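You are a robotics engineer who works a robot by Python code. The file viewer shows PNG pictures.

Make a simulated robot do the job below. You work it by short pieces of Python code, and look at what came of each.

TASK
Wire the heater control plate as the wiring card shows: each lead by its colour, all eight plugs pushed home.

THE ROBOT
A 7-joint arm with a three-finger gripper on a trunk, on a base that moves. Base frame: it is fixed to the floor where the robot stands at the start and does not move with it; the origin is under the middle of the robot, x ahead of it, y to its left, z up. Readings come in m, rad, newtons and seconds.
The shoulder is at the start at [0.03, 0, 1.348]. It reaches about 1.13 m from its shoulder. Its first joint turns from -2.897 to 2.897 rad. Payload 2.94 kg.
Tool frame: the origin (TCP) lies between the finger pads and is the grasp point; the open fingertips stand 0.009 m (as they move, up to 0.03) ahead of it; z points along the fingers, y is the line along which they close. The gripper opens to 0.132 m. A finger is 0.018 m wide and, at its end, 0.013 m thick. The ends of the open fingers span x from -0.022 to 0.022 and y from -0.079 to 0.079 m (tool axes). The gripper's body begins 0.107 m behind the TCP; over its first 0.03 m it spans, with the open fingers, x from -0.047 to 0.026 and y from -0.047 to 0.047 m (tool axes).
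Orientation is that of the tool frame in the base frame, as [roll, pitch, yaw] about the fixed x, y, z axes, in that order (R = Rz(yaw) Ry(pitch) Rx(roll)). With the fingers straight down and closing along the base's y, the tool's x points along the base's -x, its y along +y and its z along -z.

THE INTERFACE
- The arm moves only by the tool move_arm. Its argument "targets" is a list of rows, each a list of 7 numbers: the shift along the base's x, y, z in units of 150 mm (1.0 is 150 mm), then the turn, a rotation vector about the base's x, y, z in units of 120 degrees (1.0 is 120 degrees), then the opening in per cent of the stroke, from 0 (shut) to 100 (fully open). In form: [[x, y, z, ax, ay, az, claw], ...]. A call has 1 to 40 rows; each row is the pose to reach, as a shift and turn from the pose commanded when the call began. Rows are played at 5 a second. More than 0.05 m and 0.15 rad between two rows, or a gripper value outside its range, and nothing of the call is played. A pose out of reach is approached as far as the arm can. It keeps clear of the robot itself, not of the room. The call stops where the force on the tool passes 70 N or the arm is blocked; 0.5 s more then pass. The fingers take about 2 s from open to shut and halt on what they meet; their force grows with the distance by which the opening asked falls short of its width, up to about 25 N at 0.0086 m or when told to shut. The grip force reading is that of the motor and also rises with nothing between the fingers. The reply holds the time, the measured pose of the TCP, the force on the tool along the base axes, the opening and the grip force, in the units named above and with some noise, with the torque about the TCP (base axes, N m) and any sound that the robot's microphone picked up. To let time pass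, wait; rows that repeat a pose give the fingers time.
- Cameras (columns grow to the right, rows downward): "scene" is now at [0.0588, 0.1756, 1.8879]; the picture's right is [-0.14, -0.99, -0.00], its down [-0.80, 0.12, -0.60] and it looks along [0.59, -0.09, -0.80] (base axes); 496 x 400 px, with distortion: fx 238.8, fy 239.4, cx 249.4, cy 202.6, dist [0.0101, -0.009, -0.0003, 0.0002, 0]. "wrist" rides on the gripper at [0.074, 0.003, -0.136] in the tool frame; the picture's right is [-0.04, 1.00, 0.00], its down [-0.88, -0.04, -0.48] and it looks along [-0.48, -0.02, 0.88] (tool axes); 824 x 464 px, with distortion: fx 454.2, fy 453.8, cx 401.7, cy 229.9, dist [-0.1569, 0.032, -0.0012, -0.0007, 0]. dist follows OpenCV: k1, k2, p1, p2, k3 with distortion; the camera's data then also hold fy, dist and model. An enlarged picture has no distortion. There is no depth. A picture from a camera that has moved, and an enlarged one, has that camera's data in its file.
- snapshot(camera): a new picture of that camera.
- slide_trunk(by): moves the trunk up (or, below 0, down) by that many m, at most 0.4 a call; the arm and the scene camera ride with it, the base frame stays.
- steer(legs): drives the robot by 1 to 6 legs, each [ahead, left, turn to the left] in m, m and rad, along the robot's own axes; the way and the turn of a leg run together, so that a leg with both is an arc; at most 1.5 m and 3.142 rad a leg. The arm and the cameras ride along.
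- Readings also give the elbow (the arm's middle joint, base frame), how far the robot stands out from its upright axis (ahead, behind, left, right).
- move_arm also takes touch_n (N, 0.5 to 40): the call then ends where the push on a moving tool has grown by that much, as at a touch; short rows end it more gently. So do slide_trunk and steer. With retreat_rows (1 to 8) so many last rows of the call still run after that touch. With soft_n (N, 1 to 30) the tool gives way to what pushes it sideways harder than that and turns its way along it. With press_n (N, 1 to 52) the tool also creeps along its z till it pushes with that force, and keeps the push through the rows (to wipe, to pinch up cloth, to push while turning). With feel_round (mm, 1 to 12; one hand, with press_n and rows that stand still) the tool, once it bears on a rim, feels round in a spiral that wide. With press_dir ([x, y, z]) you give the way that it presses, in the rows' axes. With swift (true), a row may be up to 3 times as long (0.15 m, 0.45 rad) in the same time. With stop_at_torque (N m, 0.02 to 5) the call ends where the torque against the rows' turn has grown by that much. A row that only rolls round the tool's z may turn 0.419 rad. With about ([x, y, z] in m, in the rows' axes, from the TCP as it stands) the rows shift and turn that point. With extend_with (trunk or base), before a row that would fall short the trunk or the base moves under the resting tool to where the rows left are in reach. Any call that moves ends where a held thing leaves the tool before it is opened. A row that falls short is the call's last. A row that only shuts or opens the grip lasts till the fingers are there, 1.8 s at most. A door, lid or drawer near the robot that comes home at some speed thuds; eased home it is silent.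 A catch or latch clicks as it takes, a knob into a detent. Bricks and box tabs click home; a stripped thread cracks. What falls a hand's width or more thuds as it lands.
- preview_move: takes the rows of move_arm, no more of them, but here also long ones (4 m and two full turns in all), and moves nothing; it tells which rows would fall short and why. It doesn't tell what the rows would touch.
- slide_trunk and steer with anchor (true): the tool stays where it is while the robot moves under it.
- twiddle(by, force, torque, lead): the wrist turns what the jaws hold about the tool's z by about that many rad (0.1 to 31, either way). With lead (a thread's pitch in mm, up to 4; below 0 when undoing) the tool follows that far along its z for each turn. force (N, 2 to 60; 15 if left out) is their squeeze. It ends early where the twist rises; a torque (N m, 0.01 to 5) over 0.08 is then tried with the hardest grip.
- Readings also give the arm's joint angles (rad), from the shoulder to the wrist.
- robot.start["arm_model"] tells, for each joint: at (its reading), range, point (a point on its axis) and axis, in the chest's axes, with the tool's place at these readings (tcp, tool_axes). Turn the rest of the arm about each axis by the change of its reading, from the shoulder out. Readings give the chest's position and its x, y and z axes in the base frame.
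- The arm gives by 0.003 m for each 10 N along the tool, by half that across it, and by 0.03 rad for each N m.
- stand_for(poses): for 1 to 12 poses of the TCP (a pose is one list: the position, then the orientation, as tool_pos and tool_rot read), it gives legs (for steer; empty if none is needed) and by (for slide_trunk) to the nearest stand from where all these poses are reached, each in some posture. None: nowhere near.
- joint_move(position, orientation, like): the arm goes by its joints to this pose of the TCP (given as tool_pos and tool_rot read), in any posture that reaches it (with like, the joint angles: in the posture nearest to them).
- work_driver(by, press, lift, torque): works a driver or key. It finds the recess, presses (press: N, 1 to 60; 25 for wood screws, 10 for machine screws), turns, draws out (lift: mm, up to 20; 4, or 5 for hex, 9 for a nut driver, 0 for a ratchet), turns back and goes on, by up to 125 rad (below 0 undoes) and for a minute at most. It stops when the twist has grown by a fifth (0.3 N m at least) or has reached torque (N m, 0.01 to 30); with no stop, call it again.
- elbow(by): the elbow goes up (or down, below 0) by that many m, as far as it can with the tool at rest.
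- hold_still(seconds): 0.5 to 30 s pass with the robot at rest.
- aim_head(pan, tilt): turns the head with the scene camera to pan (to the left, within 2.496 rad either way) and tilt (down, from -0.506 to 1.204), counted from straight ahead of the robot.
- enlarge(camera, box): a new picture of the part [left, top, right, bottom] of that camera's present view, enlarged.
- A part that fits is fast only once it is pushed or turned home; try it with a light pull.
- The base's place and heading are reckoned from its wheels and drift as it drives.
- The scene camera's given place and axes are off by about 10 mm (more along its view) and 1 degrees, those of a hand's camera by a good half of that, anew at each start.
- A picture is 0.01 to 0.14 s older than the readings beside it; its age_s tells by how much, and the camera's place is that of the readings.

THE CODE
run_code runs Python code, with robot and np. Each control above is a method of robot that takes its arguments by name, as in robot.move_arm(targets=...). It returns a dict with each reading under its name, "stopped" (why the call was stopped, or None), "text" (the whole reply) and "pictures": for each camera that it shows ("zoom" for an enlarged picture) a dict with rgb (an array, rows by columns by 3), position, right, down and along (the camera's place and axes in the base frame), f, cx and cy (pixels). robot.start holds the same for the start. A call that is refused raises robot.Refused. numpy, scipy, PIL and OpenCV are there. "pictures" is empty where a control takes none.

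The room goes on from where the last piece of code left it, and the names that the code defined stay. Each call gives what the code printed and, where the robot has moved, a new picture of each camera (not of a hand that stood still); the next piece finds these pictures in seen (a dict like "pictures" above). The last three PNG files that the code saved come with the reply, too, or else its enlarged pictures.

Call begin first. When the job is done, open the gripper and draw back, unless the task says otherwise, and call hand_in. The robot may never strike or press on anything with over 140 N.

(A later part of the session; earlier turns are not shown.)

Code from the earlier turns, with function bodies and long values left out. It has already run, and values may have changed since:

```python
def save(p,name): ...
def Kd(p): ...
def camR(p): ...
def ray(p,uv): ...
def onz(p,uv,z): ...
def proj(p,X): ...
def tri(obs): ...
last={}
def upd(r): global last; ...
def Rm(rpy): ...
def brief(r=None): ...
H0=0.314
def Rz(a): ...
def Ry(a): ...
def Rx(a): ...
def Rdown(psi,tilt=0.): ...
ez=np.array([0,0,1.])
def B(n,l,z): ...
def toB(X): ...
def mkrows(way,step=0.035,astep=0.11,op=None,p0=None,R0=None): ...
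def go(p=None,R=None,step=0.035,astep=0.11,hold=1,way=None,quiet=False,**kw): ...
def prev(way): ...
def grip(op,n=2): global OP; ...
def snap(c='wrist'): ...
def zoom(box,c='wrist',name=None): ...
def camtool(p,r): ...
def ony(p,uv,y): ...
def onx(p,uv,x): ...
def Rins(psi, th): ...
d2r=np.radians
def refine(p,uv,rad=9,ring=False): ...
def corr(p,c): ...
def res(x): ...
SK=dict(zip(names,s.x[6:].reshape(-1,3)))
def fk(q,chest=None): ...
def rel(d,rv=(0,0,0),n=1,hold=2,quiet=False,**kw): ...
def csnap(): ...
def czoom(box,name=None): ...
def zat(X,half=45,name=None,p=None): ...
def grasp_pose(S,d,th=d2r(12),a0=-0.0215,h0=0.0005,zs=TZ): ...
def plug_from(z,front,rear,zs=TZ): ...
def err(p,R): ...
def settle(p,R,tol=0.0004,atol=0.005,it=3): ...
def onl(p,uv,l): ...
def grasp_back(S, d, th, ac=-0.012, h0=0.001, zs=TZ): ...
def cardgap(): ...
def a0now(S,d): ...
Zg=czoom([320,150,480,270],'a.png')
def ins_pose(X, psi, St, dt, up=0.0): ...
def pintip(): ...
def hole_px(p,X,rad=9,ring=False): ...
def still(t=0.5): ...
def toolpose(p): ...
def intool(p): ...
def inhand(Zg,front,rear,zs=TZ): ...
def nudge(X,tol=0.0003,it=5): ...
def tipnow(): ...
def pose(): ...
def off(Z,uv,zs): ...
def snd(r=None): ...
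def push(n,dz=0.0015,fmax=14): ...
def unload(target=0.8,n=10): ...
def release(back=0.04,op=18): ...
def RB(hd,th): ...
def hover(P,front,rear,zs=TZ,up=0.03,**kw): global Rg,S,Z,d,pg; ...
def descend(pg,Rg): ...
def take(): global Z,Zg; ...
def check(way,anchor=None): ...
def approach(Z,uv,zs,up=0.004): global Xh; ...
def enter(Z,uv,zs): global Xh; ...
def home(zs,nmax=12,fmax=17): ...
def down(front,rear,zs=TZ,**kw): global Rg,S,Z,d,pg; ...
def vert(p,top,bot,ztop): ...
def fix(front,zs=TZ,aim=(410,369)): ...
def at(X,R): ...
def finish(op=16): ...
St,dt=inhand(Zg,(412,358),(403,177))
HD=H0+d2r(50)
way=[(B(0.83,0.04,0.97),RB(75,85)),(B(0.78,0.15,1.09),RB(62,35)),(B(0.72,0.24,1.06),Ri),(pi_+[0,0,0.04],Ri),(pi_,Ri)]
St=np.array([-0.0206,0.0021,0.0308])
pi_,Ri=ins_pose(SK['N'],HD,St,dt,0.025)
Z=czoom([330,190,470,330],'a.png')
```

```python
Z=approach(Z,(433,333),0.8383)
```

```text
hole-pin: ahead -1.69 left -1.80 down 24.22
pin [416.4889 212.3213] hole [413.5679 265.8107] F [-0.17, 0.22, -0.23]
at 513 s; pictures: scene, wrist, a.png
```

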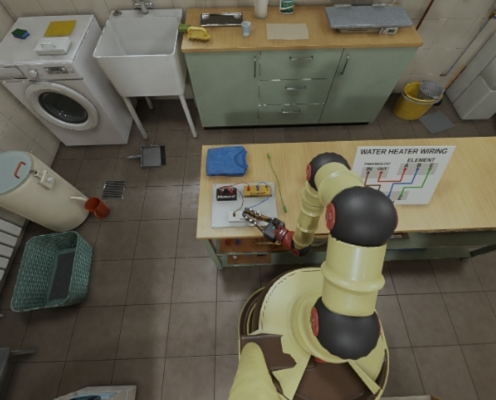

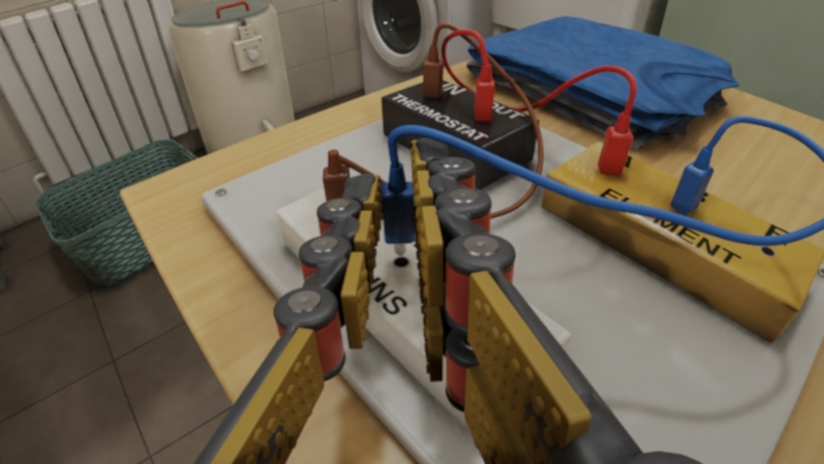

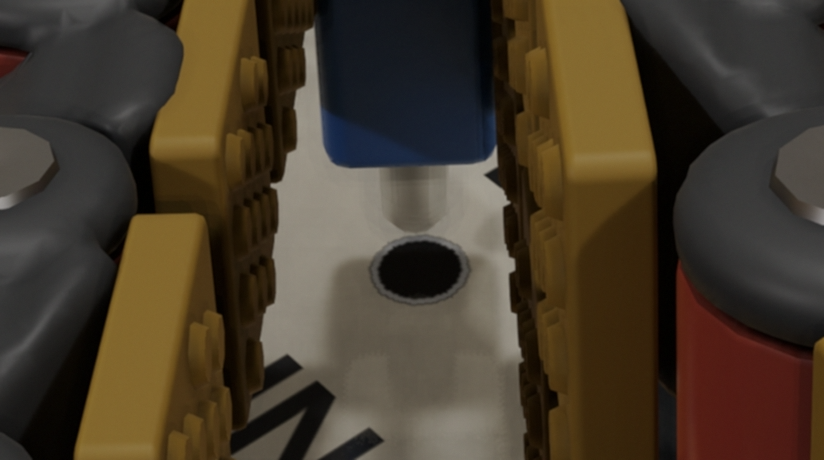

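```python
Z=enter(Z,(421,265),0.8383)
```

```text
hole-pin: ahead -0.76 left -0.19 down 4.88
touch True depth 1.27 [0.3, 0.52, -0.43]
pin [416.2756 212.295 ] hole [411.4147 202.3416]
at 516 s; pictures: scene, wrist, a.png
```

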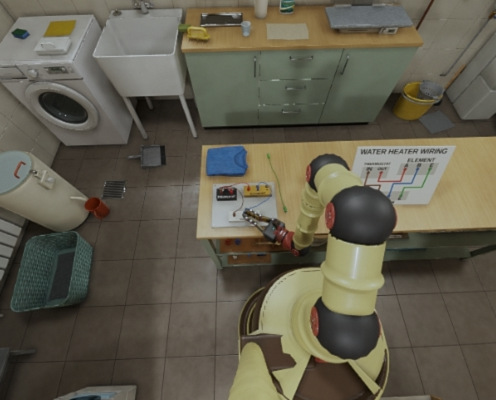

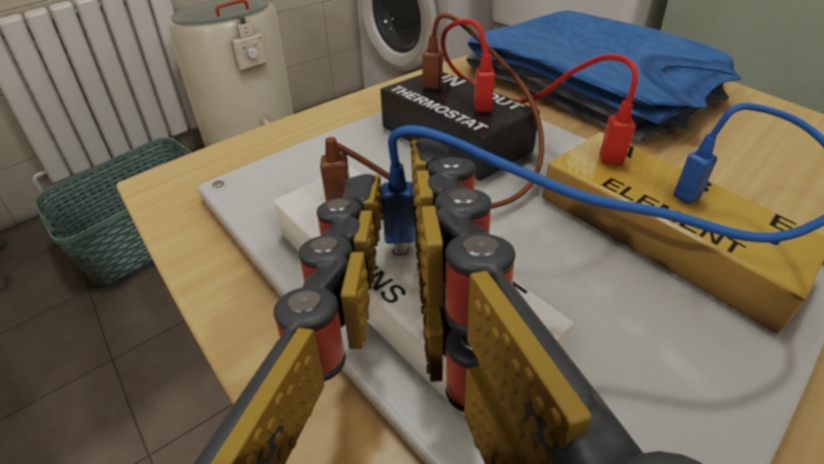

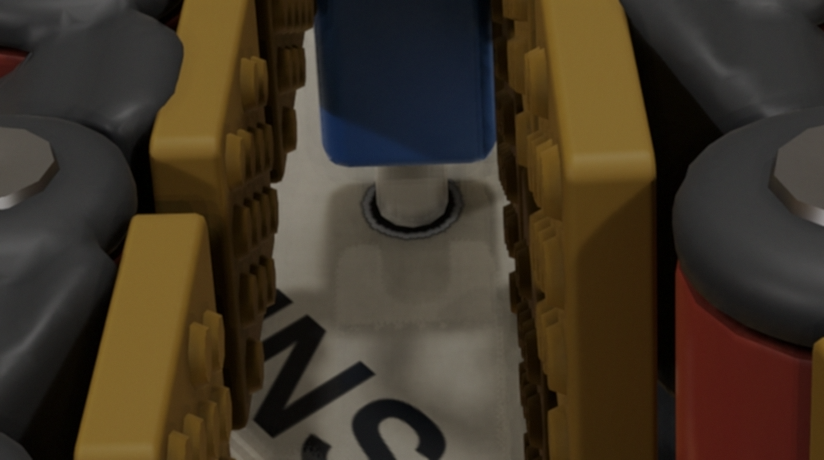

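```python
print(home(0.8383))
```

```text
depth 2.7 F [-0.4   0.51  3.42] Tq [0.07, -0.02, 0.01] None []
depth 2.3 F [ 0.29 -1.23  4.37] Tq [0.07, -0.03, 0.01] None []
depth 4.1 F [-0.68 -0.21  6.61] Tq [0.13, -0.04, 0.03] None []
depth 3.6 F [-1.66 -0.07  7.88] Tq [0.25, -0.01, 0.05] None []
depth 6.0 F [-2.02 -1.07 10.16] Tq [0.29, -0.06, 0.05] None []
depth 8.1 F [-1.18  1.09  7.5 ] Tq [0.17, -0.04, 0.03] None ['heard: snap']
depth 10.1 F [-1.37  0.64  8.16] Tq [0.26, -0.05, 0.07] None []
depth 8.4 F [-1.13  1.46 14.97] Tq [0.37, -0.07, 0.04] None []
True
at 526 s; pictures: scene, wrist, a.png
```

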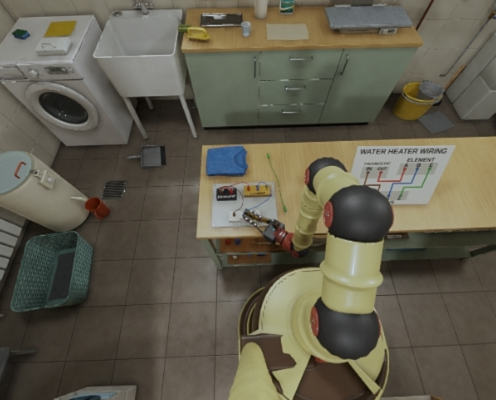

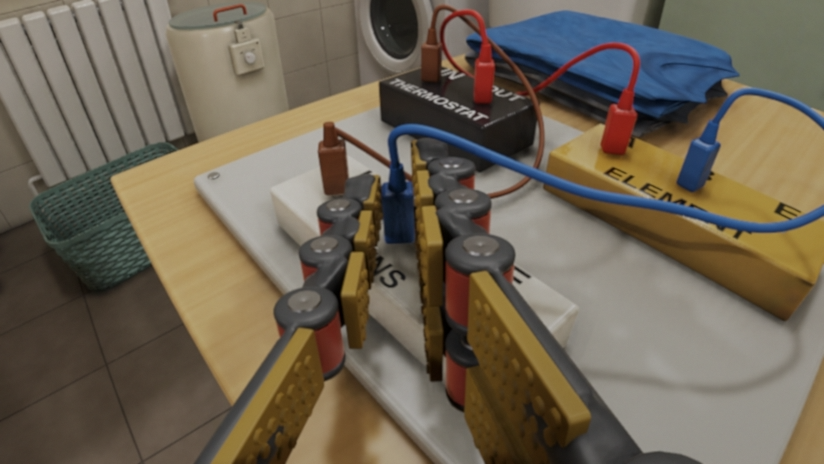

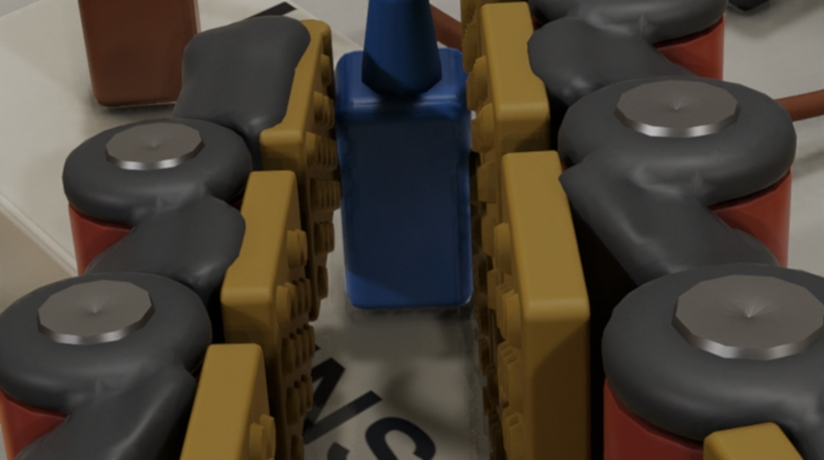

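```python
finish(op=18)
hv=np.array([np.cos(HD),np.sin(HD),0])
rel(-0.04*hv+0.01*ez,n=4,touch_n=5)
P=csnap()
Sx=zoom([205,165,285,230],c='scene',name='c.png');
```

```text
tip z 0.8294 F [-0.63, 1.25, 3.13] []
tip z 0.8283 F [2.54, 1.24, -5.07] []
t 530.8 pos [0.5814, 0.4265, 0.8649] rot [3.032, -1.352, 1.284] F [-0.1, 0.8, 0.8] Tq [0.0, -0.02, 0.02] op 0.0241 gf 0.1 stop None
    ['mean force: [0.17, 0.27, -0.52]', "joints allow a turn about the tool's z of: [3.316, -2.793]"]
t 533.0 pos [0.5643, 0.389, 0.8793] rot [3.057, -1.356, 1.266] F [-0.5, -0.4, -0.4] Tq [0.01, 0.0, 0.02] op 0.0241 gf 0.0 stop None
    ['mean force: [-0.45, 0.05, -0.07]', "joints allow a turn about the tool's z of: [3.491, -2.793]"]
t 535.2 pos [0.5502, 0.3519, 0.8885] rot [3.057, -1.358, 1.266] F [-0.4, 0.3, 0.8] Tq [0.0, 0.0, 0.0] op 0.0241 gf 0.0 stop None
    ['mean force: [0.18, -0.2, -0.19]', "joints allow a turn about the tool's z of: [3.491, -2.793]"]
at 535 s; pictures: scene, wrist, a.png, c.png
```

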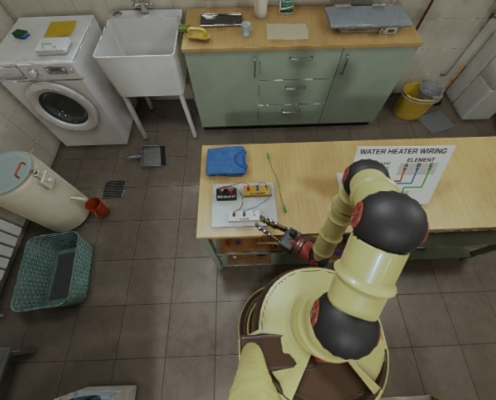

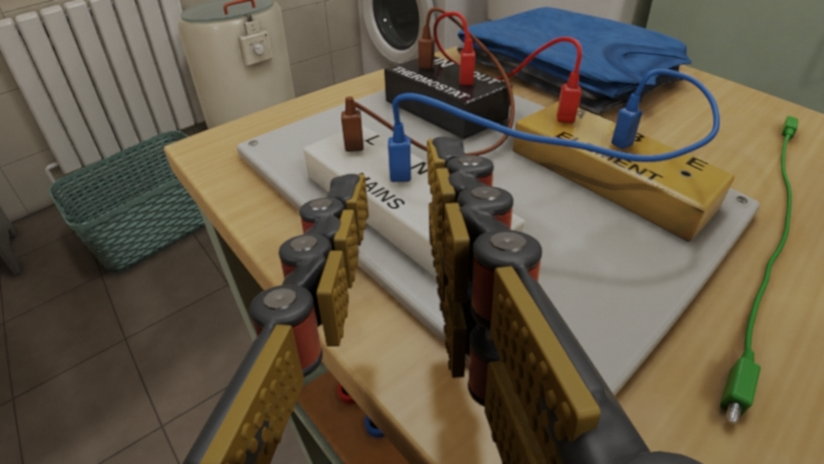

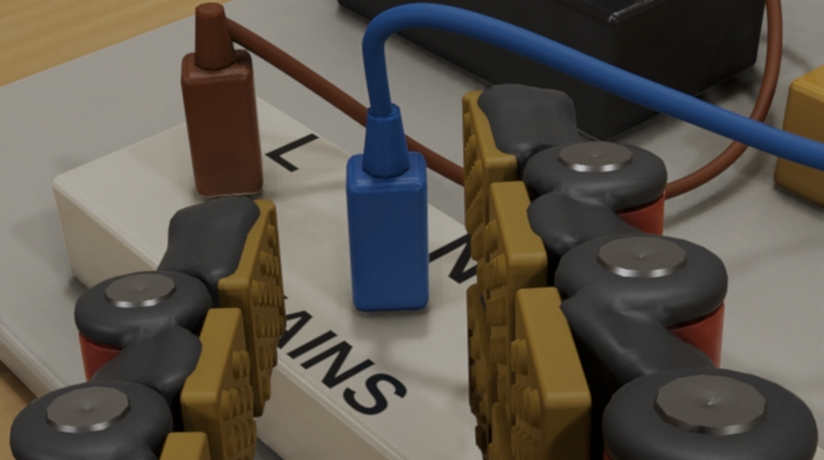

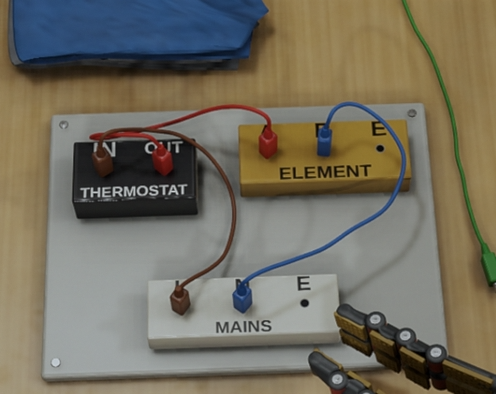

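```python
def shift(p,dp):
    q=dict(p);q['position']=p['position']+dp;return q
# tie the head camera to the hand camera's frame by the two free sockets
e1=SK['EE']-onz(Sx,(380,148),SK['EE'][2]);e2=SK['ME']-onz(Sx,(304,302),SK['ME'][2]);print(e1,e2)
Sx2=shift(Sx,(e1+e2)/2)
def bluepts(p):
    a=p['rgb'].astype(int);m=(a[...,2]>a[...,0]+45)&(a[...,2]>90);return np.argwhere(m)[:,::-1]
wc=[(397,115),(400,99),(420,97),(450,109),(480,121),(520,135),(570,146),(620,156),(660,157),(695,147),(715,128),(716,108),(700,85),(675,74),(655,72),(640,85)]
sc=np.array([(243,285),(250,274),(270,263),(295,253),(325,242),(350,228),(375,214),(393,197),(402,172),(404,150),(397,132),(380,116),(360,105),(345,103),(332,109),(327,125)],float)
scd=np.vstack([np.linspace(a,b,15) for a,b in zip(sc[:-1],sc[1:])])
for w in wc:
    c=[(tri([(P,w),(Sx2,s_)])) for s_ in scd];i=np.argmin([e[0] for X,e in c]);print(w,toB(c[i][0]),c[i][1][0],i//15)
```

```text
[-0.0016  0.0046 -0.    ] [-0.0038  0.0047  0.    ]
(397, 115) [0.7002 0.2433 0.8808] 0.0 0
(400, 99) [0.7003 0.2402 0.8911] 0.0001 0
(420, 97) [0.706  0.2311 0.8932] 0.0001 1
(450, 109) [0.7147 0.218  0.8881] 0.0001 2
(480, 121) [0.7217 0.203  0.8846] 0.0003 3
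(520, 135) [0.7305 0.1844 0.8807] 0.0002 3
(570, 146) [0.7425 0.1627 0.8792] 0.0003 4
(620, 156) [0.7545 0.1415 0.8785] 0.0002 5
(660, 157) [0.7678 0.1269 0.8794] 0.0 6
(695, 147) [0.7899 0.118  0.8807] 0.0 8
(715, 128) [0.8175 0.1178 0.8824] 0.0 9
(716, 108) [0.8126 0.1199 0.8947] 0.0 9
(700, 85) [0.7743 0.1218 0.9163] 0.0001 8
(675, 74) [0.8437 0.1556 0.8944] 0.0 12
(655, 72) [0.7433 0.1323 0.926 ] 0.0001 6
(640, 85) [0.8355 0.172  0.8838] 0.0 14
at 535 s; pictures: none, as the robot has not moved
```

```python
p,R=pose()
go(way=[(B(0.64,0.12,0.98),R),(B(0.72,0.05,1.0),RB(90,88))],astep=0.1,quiet=True)
grip(2)
go(way=[(B(0.772,0.06,0.96),RB(90,90)),(B(0.772,0.06,0.88),RB(90,90))],step=0.02,hold=2)
go(B(0.772,0.16,0.88),RB(90,90),step=0.005,hold=2,touch_n=4)
```

```text
t 540.6 pos [0.6693, 0.2706, 0.9989] rot [3.135, -0.038, 1.891] F [-0.2, -0.1, 0.2] Tq [0.02, 0.03, 0.04] op 0.0021 gf 0.0 stop None
    ['mean force: [-0.29, 0.2, 0.02]', "joints allow a turn about the tool's z of: [1.571, -4.363]"]
t 543.0 pos [0.7165, 0.2966, 0.8791] rot [-3.139, 0.004, 1.882] F [0.0, -0.2, -0.1] Tq [0.01, 0.0, -0.02] op 0.0021 gf 0.0 stop None
    ['mean force: [0.04, -0.18, -0.25]', "joints allow a turn about the tool's z of: [1.396, -4.538]"]
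t 547.8 pos [0.6855, 0.3909, 0.8813] rot [3.135, 0.006, 1.889] F [0.1, -0.9, 0.7] Tq [0.0, 0.01, -0.01] op 0.0021 gf 0.1 stop None
    ['mean force: [-0.12, -0.3, -0.02]', "joints allow a turn about the tool's z of: [1.222, -4.712]"]
at 548 s; pictures: scene, wrist
```

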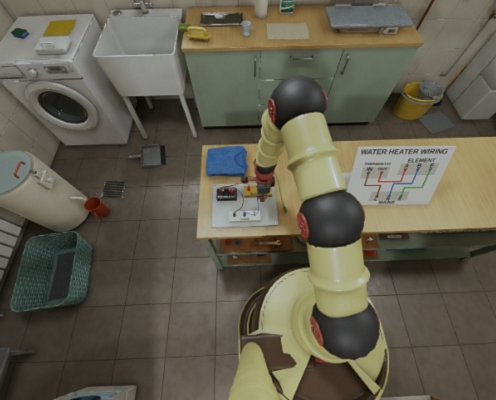

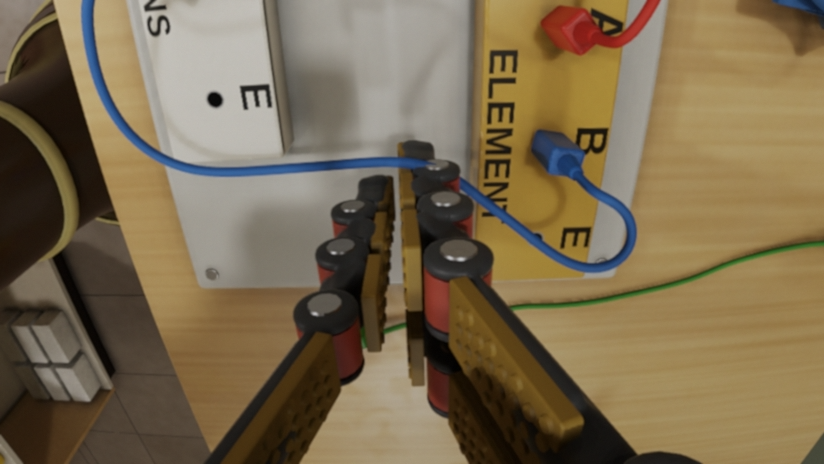

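```python
go(B(0.772,0.235,0.885),RB(90,90),step=0.005,hold=2,touch_n=4)
zoom([205,165,285,230],c='scene',name='c.png');
```

```text
t 551.6 pos [0.6637, 0.4637, 0.8841] rot [3.136, -0.001, 1.882] F [-0.9, -0.1, 0.7] Tq [0.0, 0.01, -0.02] op 0.0021 gf 0.0 stop None
    ['mean force: [-0.23, -0.09, -0.14]', "joints allow a turn about the tool's z of: [1.047, -4.887]"]
at 552 s; pictures: scene, wrist, c.png
```

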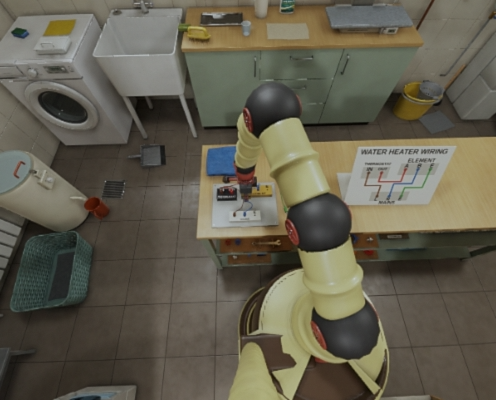

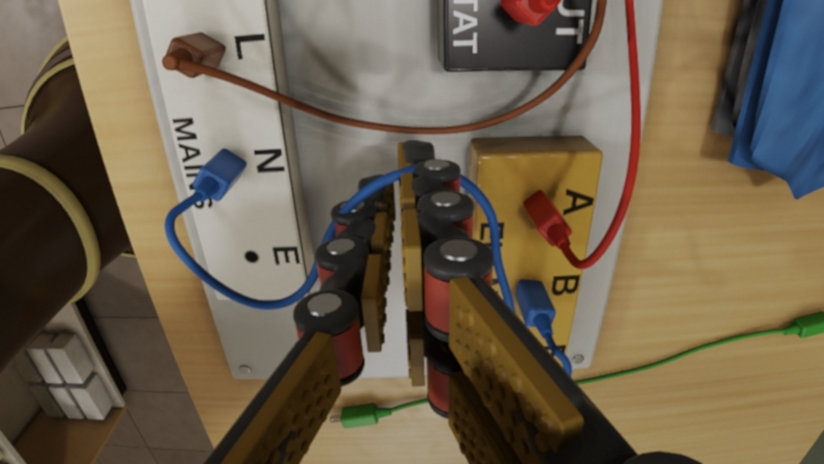

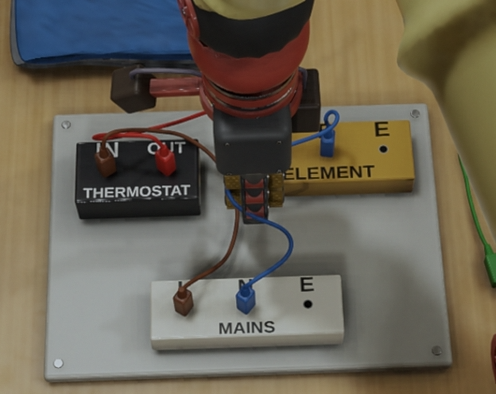

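```python
go(B(0.762,0.262,0.888),RB(90,90),step=0.002,hold=4,touch_n=2.5)
zoom([205,165,285,230],c='scene',name='c.png');
```

```text
t 555.6 pos [0.6452, 0.4837, 0.8864] rot [-3.141, -0.002, 1.882] F [-0.6, -0.9, -0.2] Tq [0.0, 0.02, 0.0] op 0.0021 gf 0.0 stop None
    ['mean force: [0.81, -0.55, 0.23]', "joints allow a turn about the tool's z of: [1.047, -4.887]"]
at 556 s; pictures: scene, wrist, c.png
```

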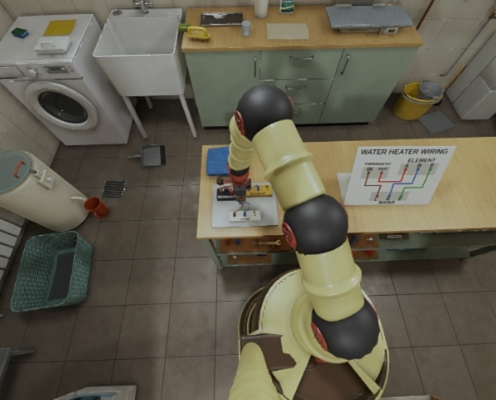

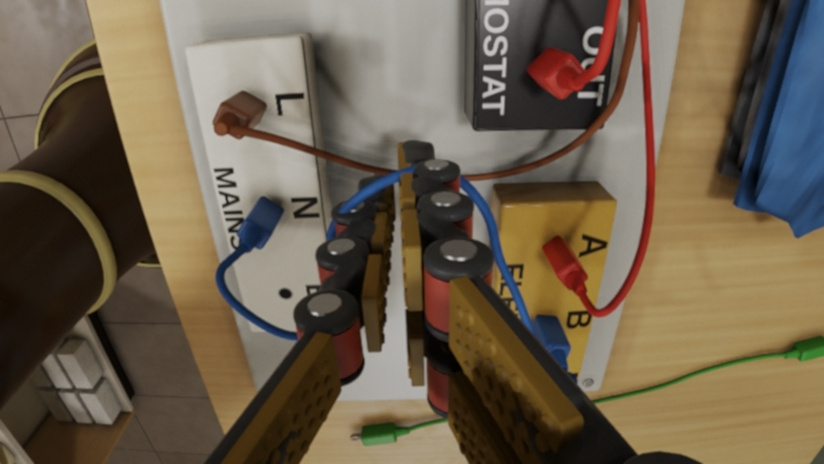

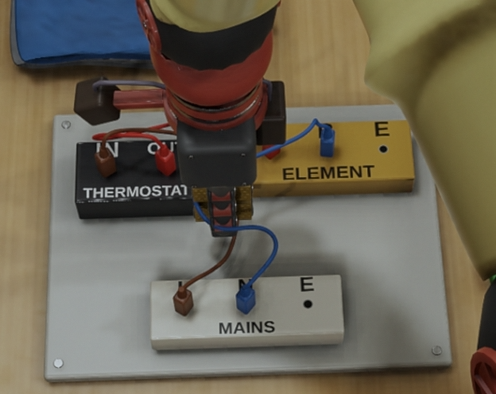

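```python
go(B(0.765,0.235,0.895),RB(90,90),step=0.004,hold=1,touch_n=3)
zoom([205,165,285,230],c='scene',name='b.png');
go(B(0.765,0.215,0.99),RB(90,90),step=0.008,hold=2,touch_n=3)
save(snap(),'a.png')
go(B(0.78,0.02,1.02),RB(100,90),hold=2)
still(1)
Sx=zoom([205,165,285,230],c='scene',name='c.png');
```

```text
t 557.4 pos [0.656, 0.4599, 0.8948] rot [-3.141, -0.002, 1.882] F [-0.5, 0.2, 0.5] Tq [-0.03, -0.01, 0.03] op 0.0021 gf 0.1 stop None
    ["joints allow a turn about the tool's z of: [1.047, -4.887]"]
t 561.7 pos [0.6614, 0.4438, 0.9756] rot [3.139, 0.007, 1.891] F [0.2, -0.7, -1.6] Tq [0.02, 0.01, -0.03] op 0.0021 gf 0.1 stop stopped in row 13: the force on the tool changed by as much as was asked; the commanded pose now lies on the row's line, as far along as the tool got
    ["joints allow a turn about the tool's z of: [1.047, -4.887]", "stopped in row 13: the force on the tool changed by as much as was asked; the commanded pose now lies on the row's line, as far along as the tool got"]
t 563.8 pos [0.7352, 0.2594, 1.0213] rot [3.138, 0.001, 2.065] F [0.0, 0.1, 0.1] Tq [0.03, 0.03, -0.01] op 0.0021 gf 0.0 stop None
    ['mean force: [-0.05, -0.39, 0.1]', "joints allow a turn about the tool's z of: [1.571, -4.363]", 'heard: pop, pop']
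at 565 s; pictures: scene, wrist, b.png, a.png, c.png
```

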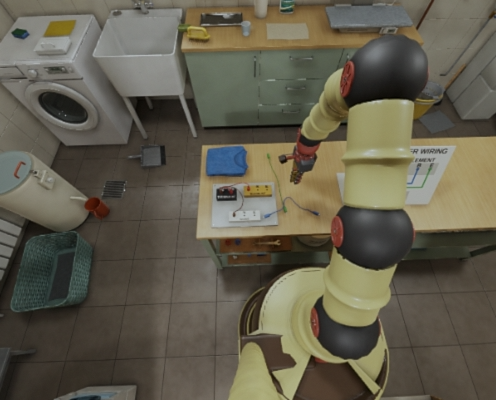

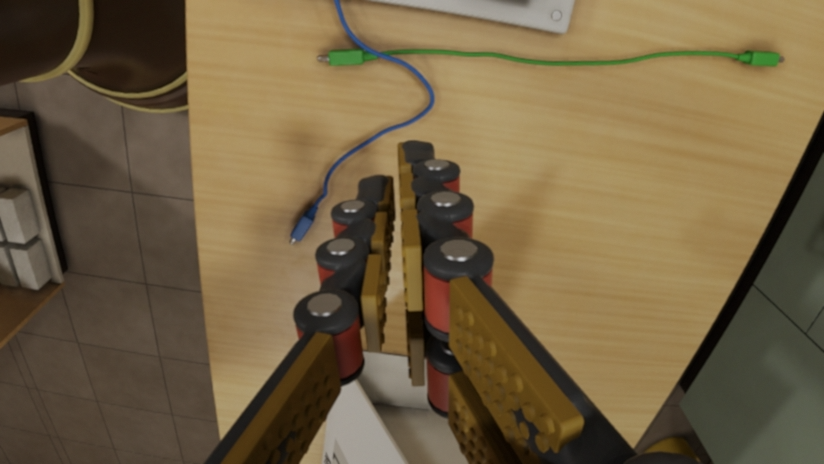

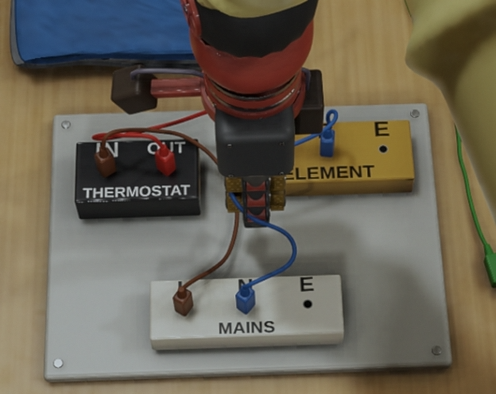

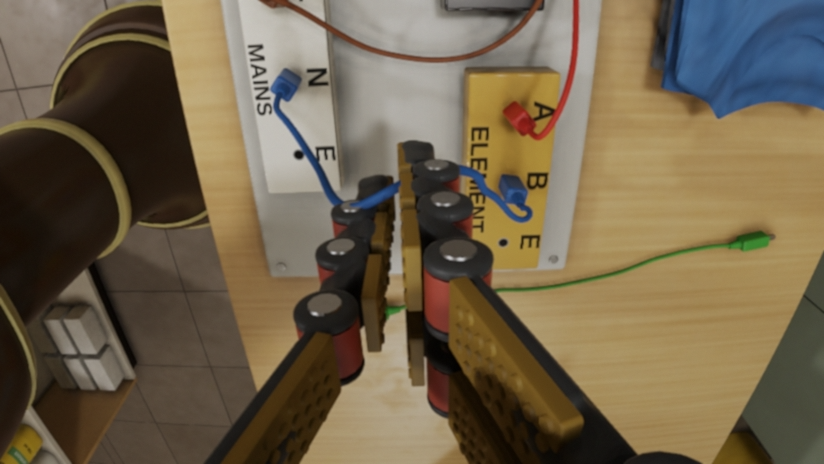

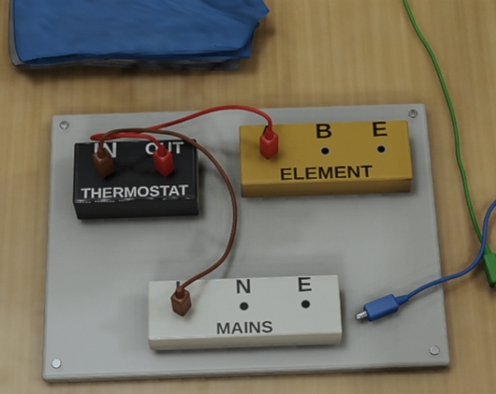

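```python
_go=go
def sgo(*a,**k):
    r=_go(*a,**k)
    bad=[s for s in snd(r) if 'pop' in s or 'thud' in s]
    if r['stopped'] or bad: raise RuntimeError('stopped: %s %s'%(r['stopped'],bad))
    return r
grip(22)
sgo(B(0.76,0.13,0.99),RB(80,45),hold=3)
P=csnap()
zat(B(0.82,0.29,0.86),half=75,name='a.png');
zat(B(0.70,0.27,0.85),half=60,name='b.png');
Sx=zoom([205,140,345,240],c='scene',name='c.png');
```

```text
t 566.2 pos [0.7351, 0.2593, 1.0213] rot [3.14, 0.001, 2.065] F [0.4, -0.2, -0.3] Tq [0.02, 0.0, -0.01] op 0.0292 gf 0.0 stop None
    ['mean force: [0.0, -0.19, -0.18]', "joints allow a turn about the tool's z of: [1.571, -4.363]"]
t 568.5 pos [0.6853, 0.358, 0.9879] rot [3.141, -0.782, 1.707] F [-0.1, 0.1, 0.2] Tq [0.03, -0.01, -0.01] op 0.0292 gf 0.1 stop None
    ['mean force: [-0.08, 0.29, 0.2]', "joints allow a turn about the tool's z of: [2.618, -3.491]"]
at 569 s; pictures: scene, wrist, a.png, b.png, c.png
```

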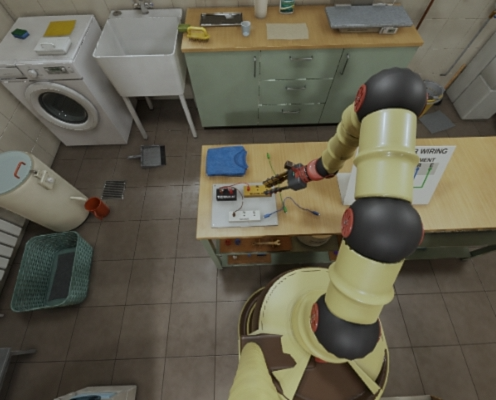

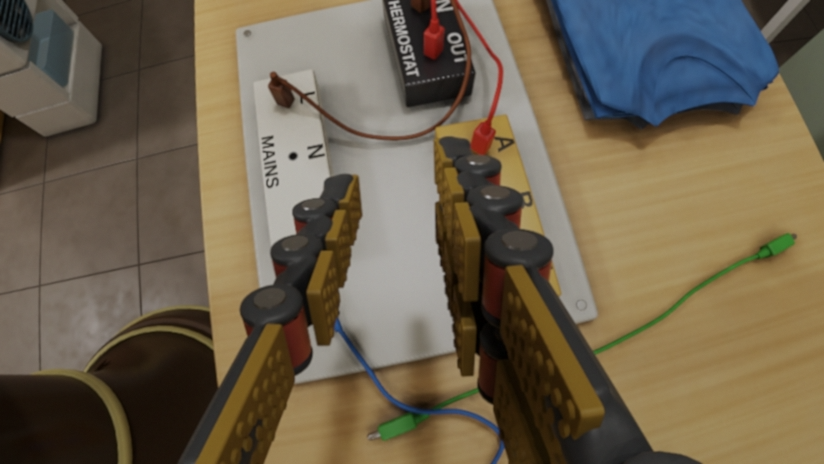

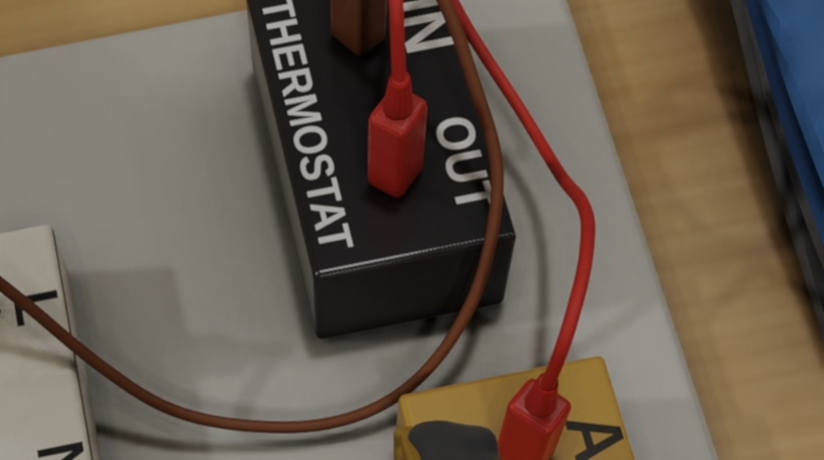

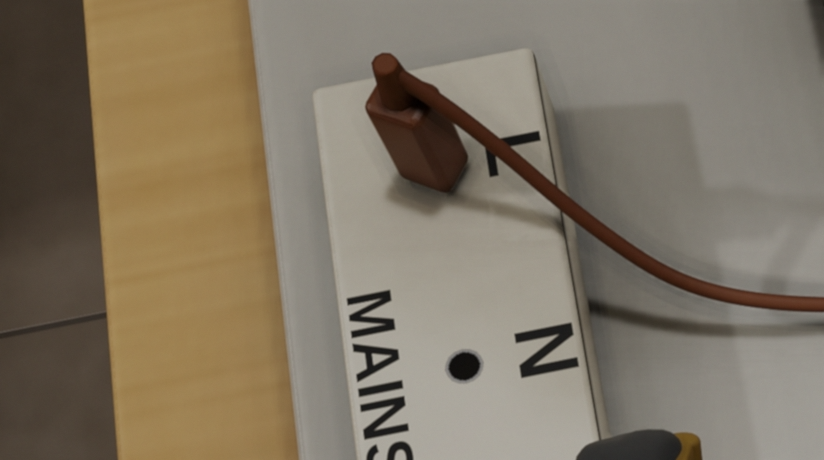

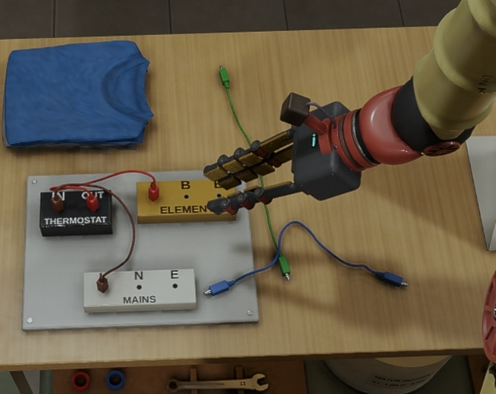

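```python
Fg=onz(P,(792,237),0.8155);Rr=onz(P,(767,250),0.8155);print(toB(Fg),toB(Rr))
dg=(Fg-Rr)/np.linalg.norm(Fg-Rr);pg,Rg=grasp_pose(Fg,dg)
way=[(B(0.85,0.08,1.04),RB(130,85)),(pg+[0,0,0.10],Rg),(pg+[0,0,0.04],Rg)]
check(way+[(pg-[0,0,0.01],Rg)])
sgo(way=way,step=0.025,astep=0.08,hold=3);print(last['joint angles'])
Z=zat(Fg-dg*0.012,half=50,name='a.png');print('pred',proj(Z,Fg),proj(Z,Fg-dg*0.024))
```

```text
[1.0731 0.1043 0.8155] [1.0449 0.1    0.8155]
card gap 0.276, lead span 0.000
every row is in reach
t 575.4 pos [0.9674, 0.4194, 0.8739] rot [-3.141, 0.207, -2.672] F [0.4, 0.3, -0.3] Tq [0.0, 0.01, 0.0] op 0.0292 gf 0.1 stop None
    ['mean force: [-0.26, 0.13, -0.03]', "joints allow a turn about the tool's z of: [3.142, -2.793]"]
[-0.051, 1.232, 0.122, 1.025, 0.04, 0.552, -0.136]
pred [418.5909 330.0198] [406.0205 127.4376]
at 575 s; pictures: scene, wrist, a.png
```

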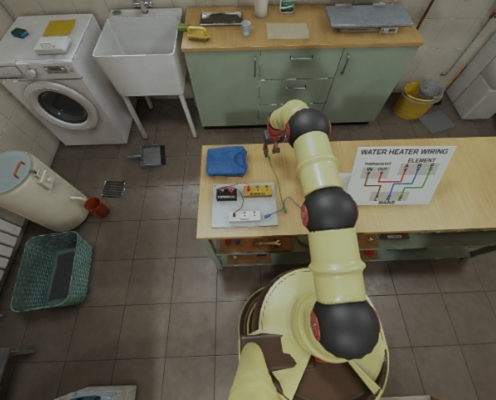

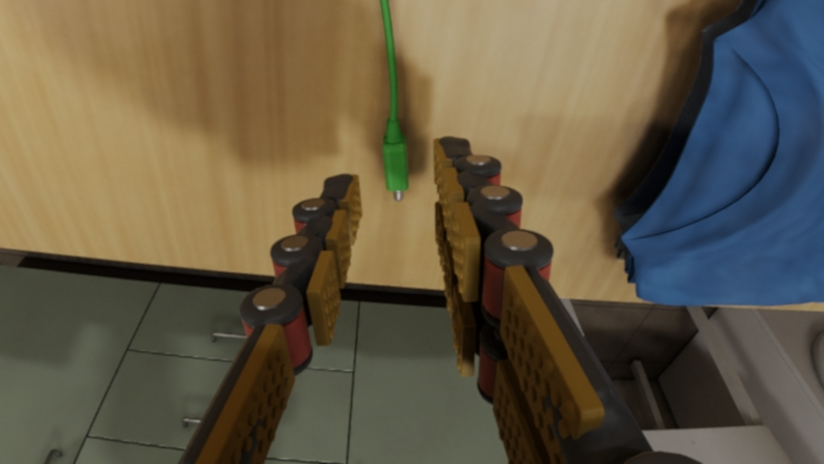

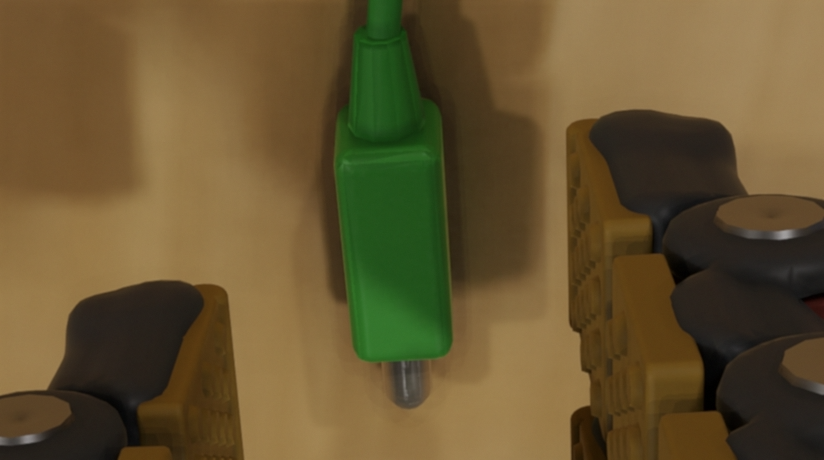

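```python
down((404,358),(387,154))
```

```text
len 0.0247 S [1.0765 0.1031 0.8155] dir deg 9.535523767863388
settled [ 0.6738  0.4097 -0.1663] [-0.0033 -0.1705  0.125 ]
touch True d [ 0.7886 -0.9473 -0.2557]
at 581 s; pictures: scene, wrist, a.png
```

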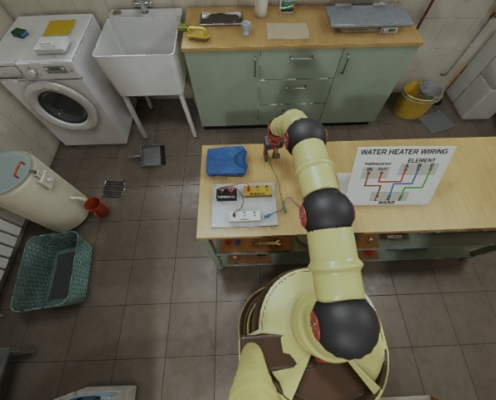

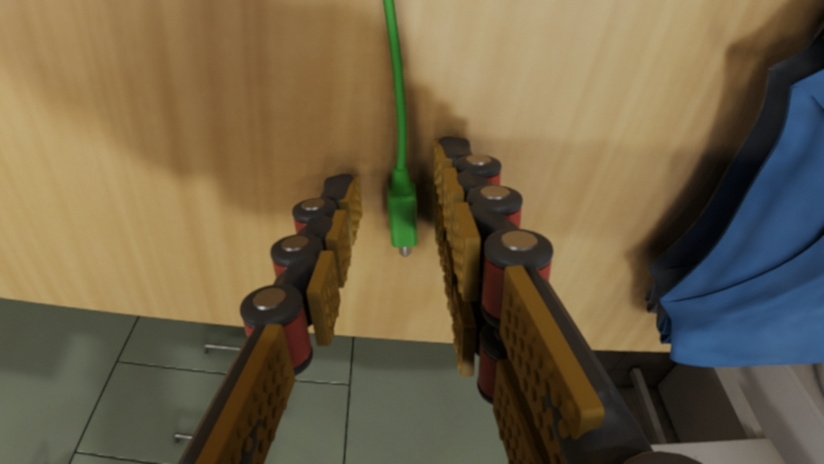

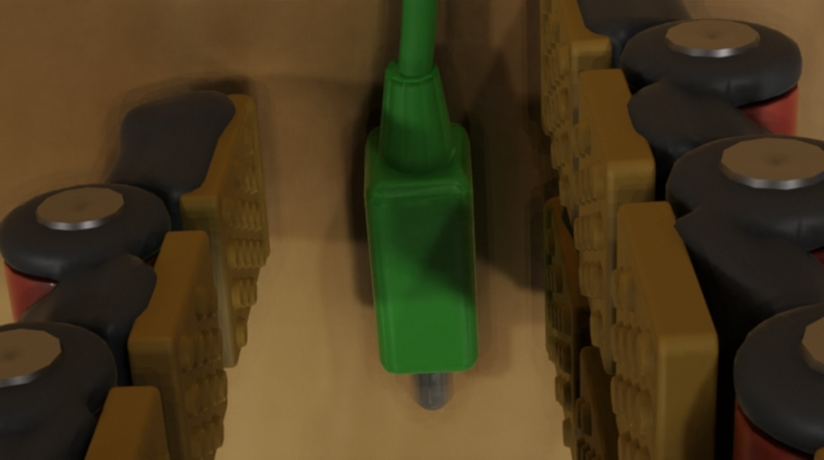

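```python
fix((430,371),aim=(413,369))
take()
```

```text
fix [-0.4956  1.8013  0.    ]
t 584.3 pos [0.9694, 0.4177, 0.8342] rot [3.14, 0.207, -2.663] F [0.2, 0.4, 1.1] Tq [0.05, 0.03, 0.01] op 0.0111 gf 24.9 stop None
    ['mean force: [-0.17, -0.18, 0.13]', "joints allow a turn about the tool's z of: [3.142, -2.793]"]
t 585.7 pos [0.963, 0.4136, 0.8649] rot [3.14, 0.207, -2.663] F [0.4, 0.1, 0.8] Tq [0.03, -0.03, -0.01] op 0.0111 gf 25.1 stop None
    ['mean force: [0.08, 0.05, -0.26]', "joints allow a turn about the tool's z of: [3.142, -2.793]"]
at 586 s; pictures: scene, wrist, a.png, b.png
```

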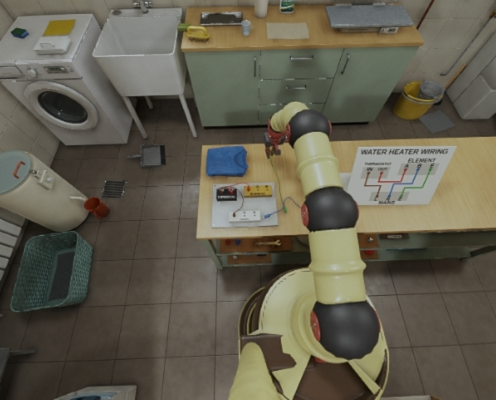

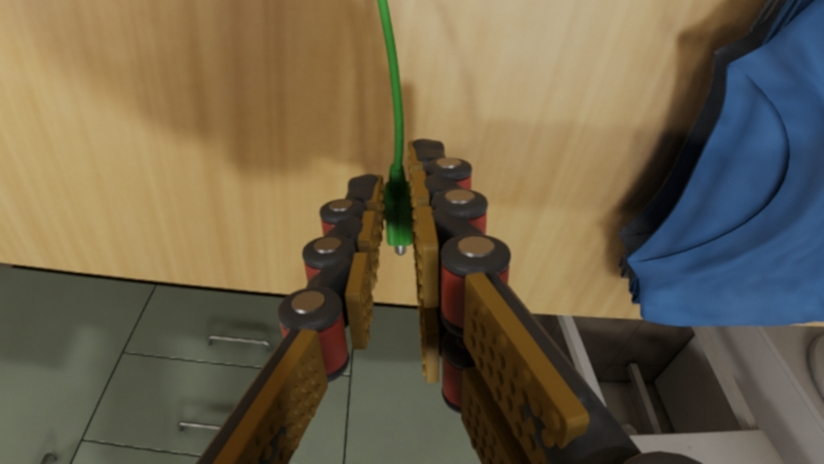

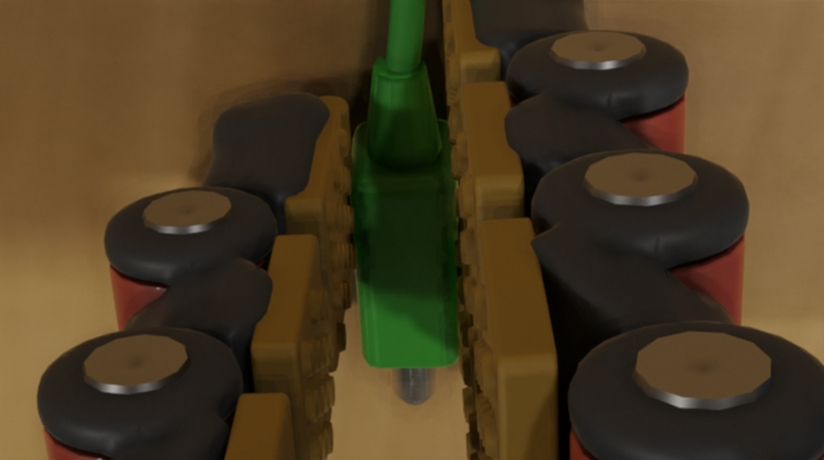

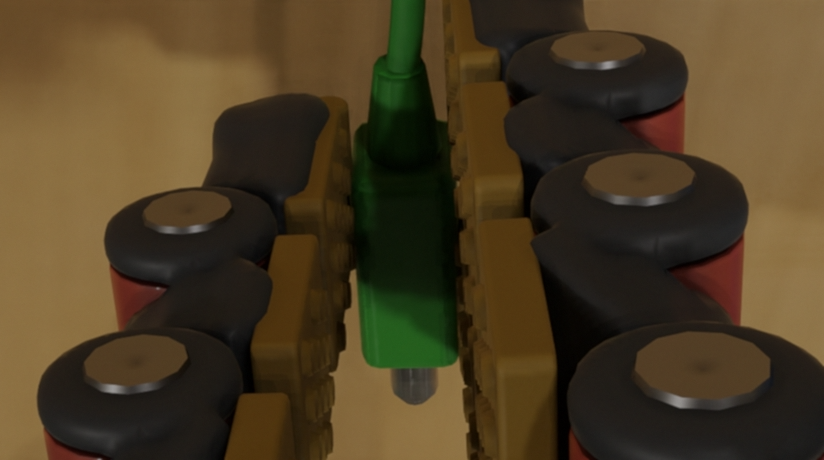

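```python
St,dt=inhand(Zg,(411,365),(403,186))
way=[(B(1.085,0.06,0.90),RB(185,100)),(B(1.085,0.02,1.0),RB(185,100))]
check(way)
sgo(way=way,step=0.006,astep=0.05,hold=2,touch_n=4)
Sx=zoom([205,140,345,240],c='scene',name='c.png');
```

```text
len 0.024 S [1.0766 0.1038 0.8155] dir deg 8.189806005057523
a0 -21.842786521245362
shoulder in tool [-0.0209  0.002   0.0297] axis [-0.9787 -0.0204  0.2042] angle 11.786069876039063
card gap 0.279, lead span 0.000
every row is in reach
t 593.1 pos [1.0253, 0.3556, 0.9983] rot [-3.139, 0.184, -2.736] F [-0.1, -0.2, -0.1] Tq [-0.01, 0.02, 0.0] op 0.0111 gf 24.9 stop None
    ['mean force: [-0.26, -0.5, 0.17]', "joints allow a turn about the tool's z of: [3.142, -2.793]"]
at 593 s; pictures: scene, wrist, c.png
```

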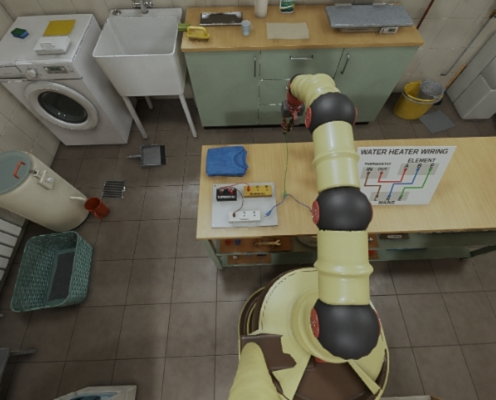

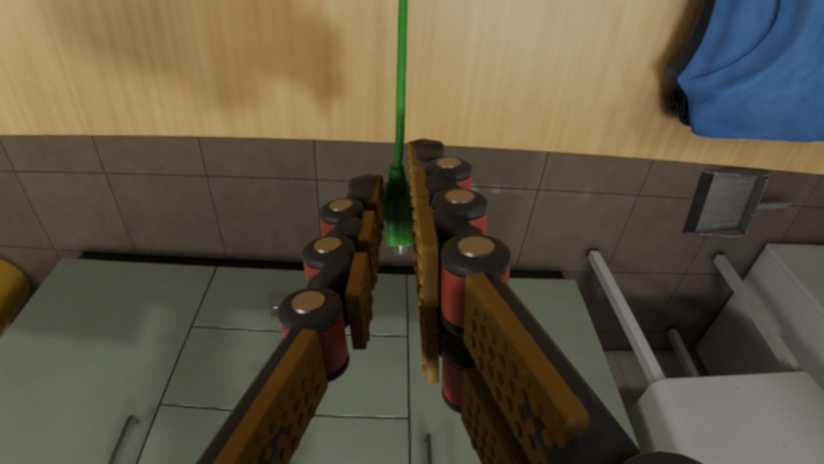

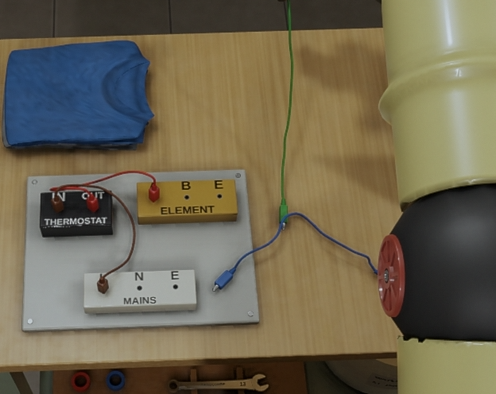

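```python
zoom([265,180,305,212],c='scene',name='a.png');
sgo(B(1.07,0.01,1.06),RB(185,97),step=0.005,hold=2,touch_n=4)
zoom([245,160,335,232],c='scene',name='b.png');
```

```text
t 596.4 pos [1.0136, 0.341, 1.0591] rot [3.135, 0.125, -2.739] F [-0.4, 0.7, -1.2] Tq [-0.01, 0.02, 0.0] op 0.0111 gf 24.3 stop None
    ['mean force: [0.12, -0.07, -0.1]', "joints allow a turn about the tool's z of: [3.142, -2.793]"]
at 596 s; pictures: scene, wrist, a.png, b.png
```

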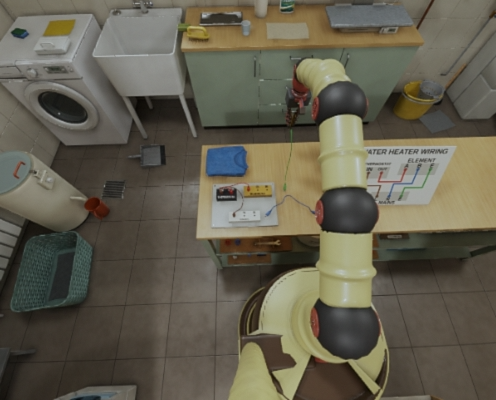

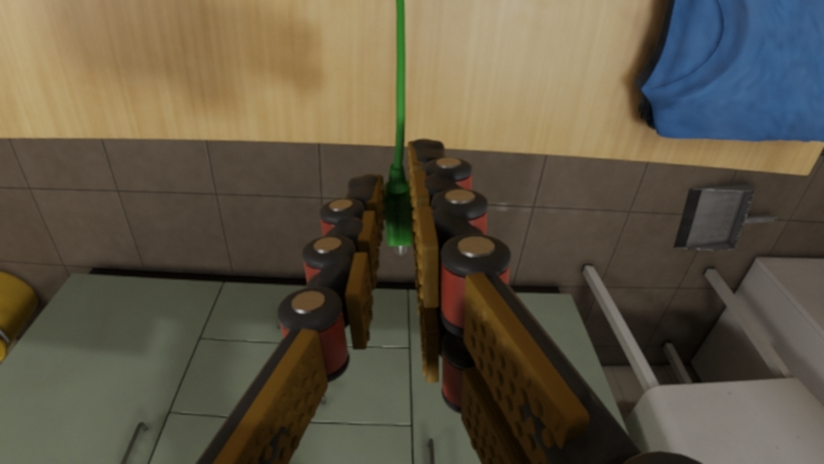

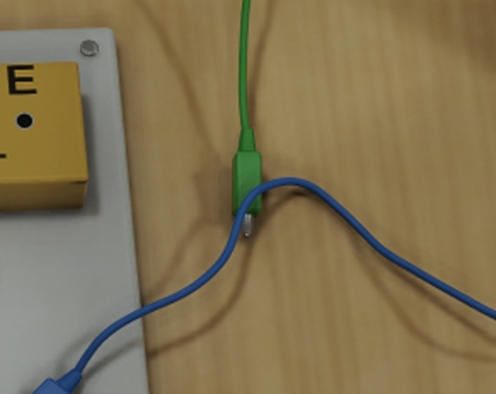

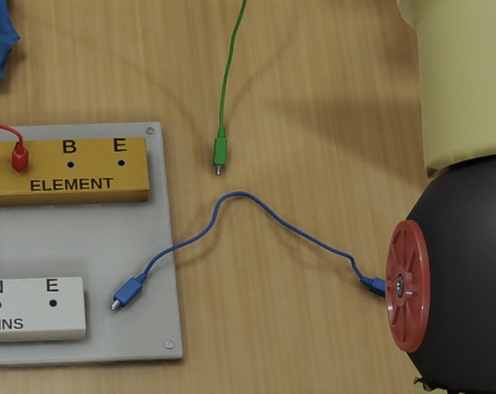

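```python
HD=H0+d2r(-10)
St=np.array([-0.0212,0.0020,0.0302])
pi_,Ri=ins_pose(SK['EE'],HD,St,dt,0.025)
_,Rl=ins_pose(SK['EE'],H0+d2r(-60),St,dt,0.025)
way1=[(B(0.98,0.0,1.12),RB(200,90)),(B(0.93,-0.02,1.17),RB(275,75)),(at(B(0.89,-0.05,1.11),Rl),Rl),(at(B(0.888,-0.085,1.10),Rl),Rl)]
way2=[(at(B(0.888,-0.08,1.06),Rl),Rl),(at(B(0.87,-0.02,1.025),Rl),Rl),(at(B(0.85,0.055,0.965),Rl),Rl),(at(B(0.838,0.115,0.93),Ri),Ri),(pi_,Ri)]
check(way1+way2+[(pi_-[0,0,0.045],Ri)])
```

```text
card gap 0.282, lead span 0.000
every row is in reach
at 596 s; pictures: scene, wrist
```

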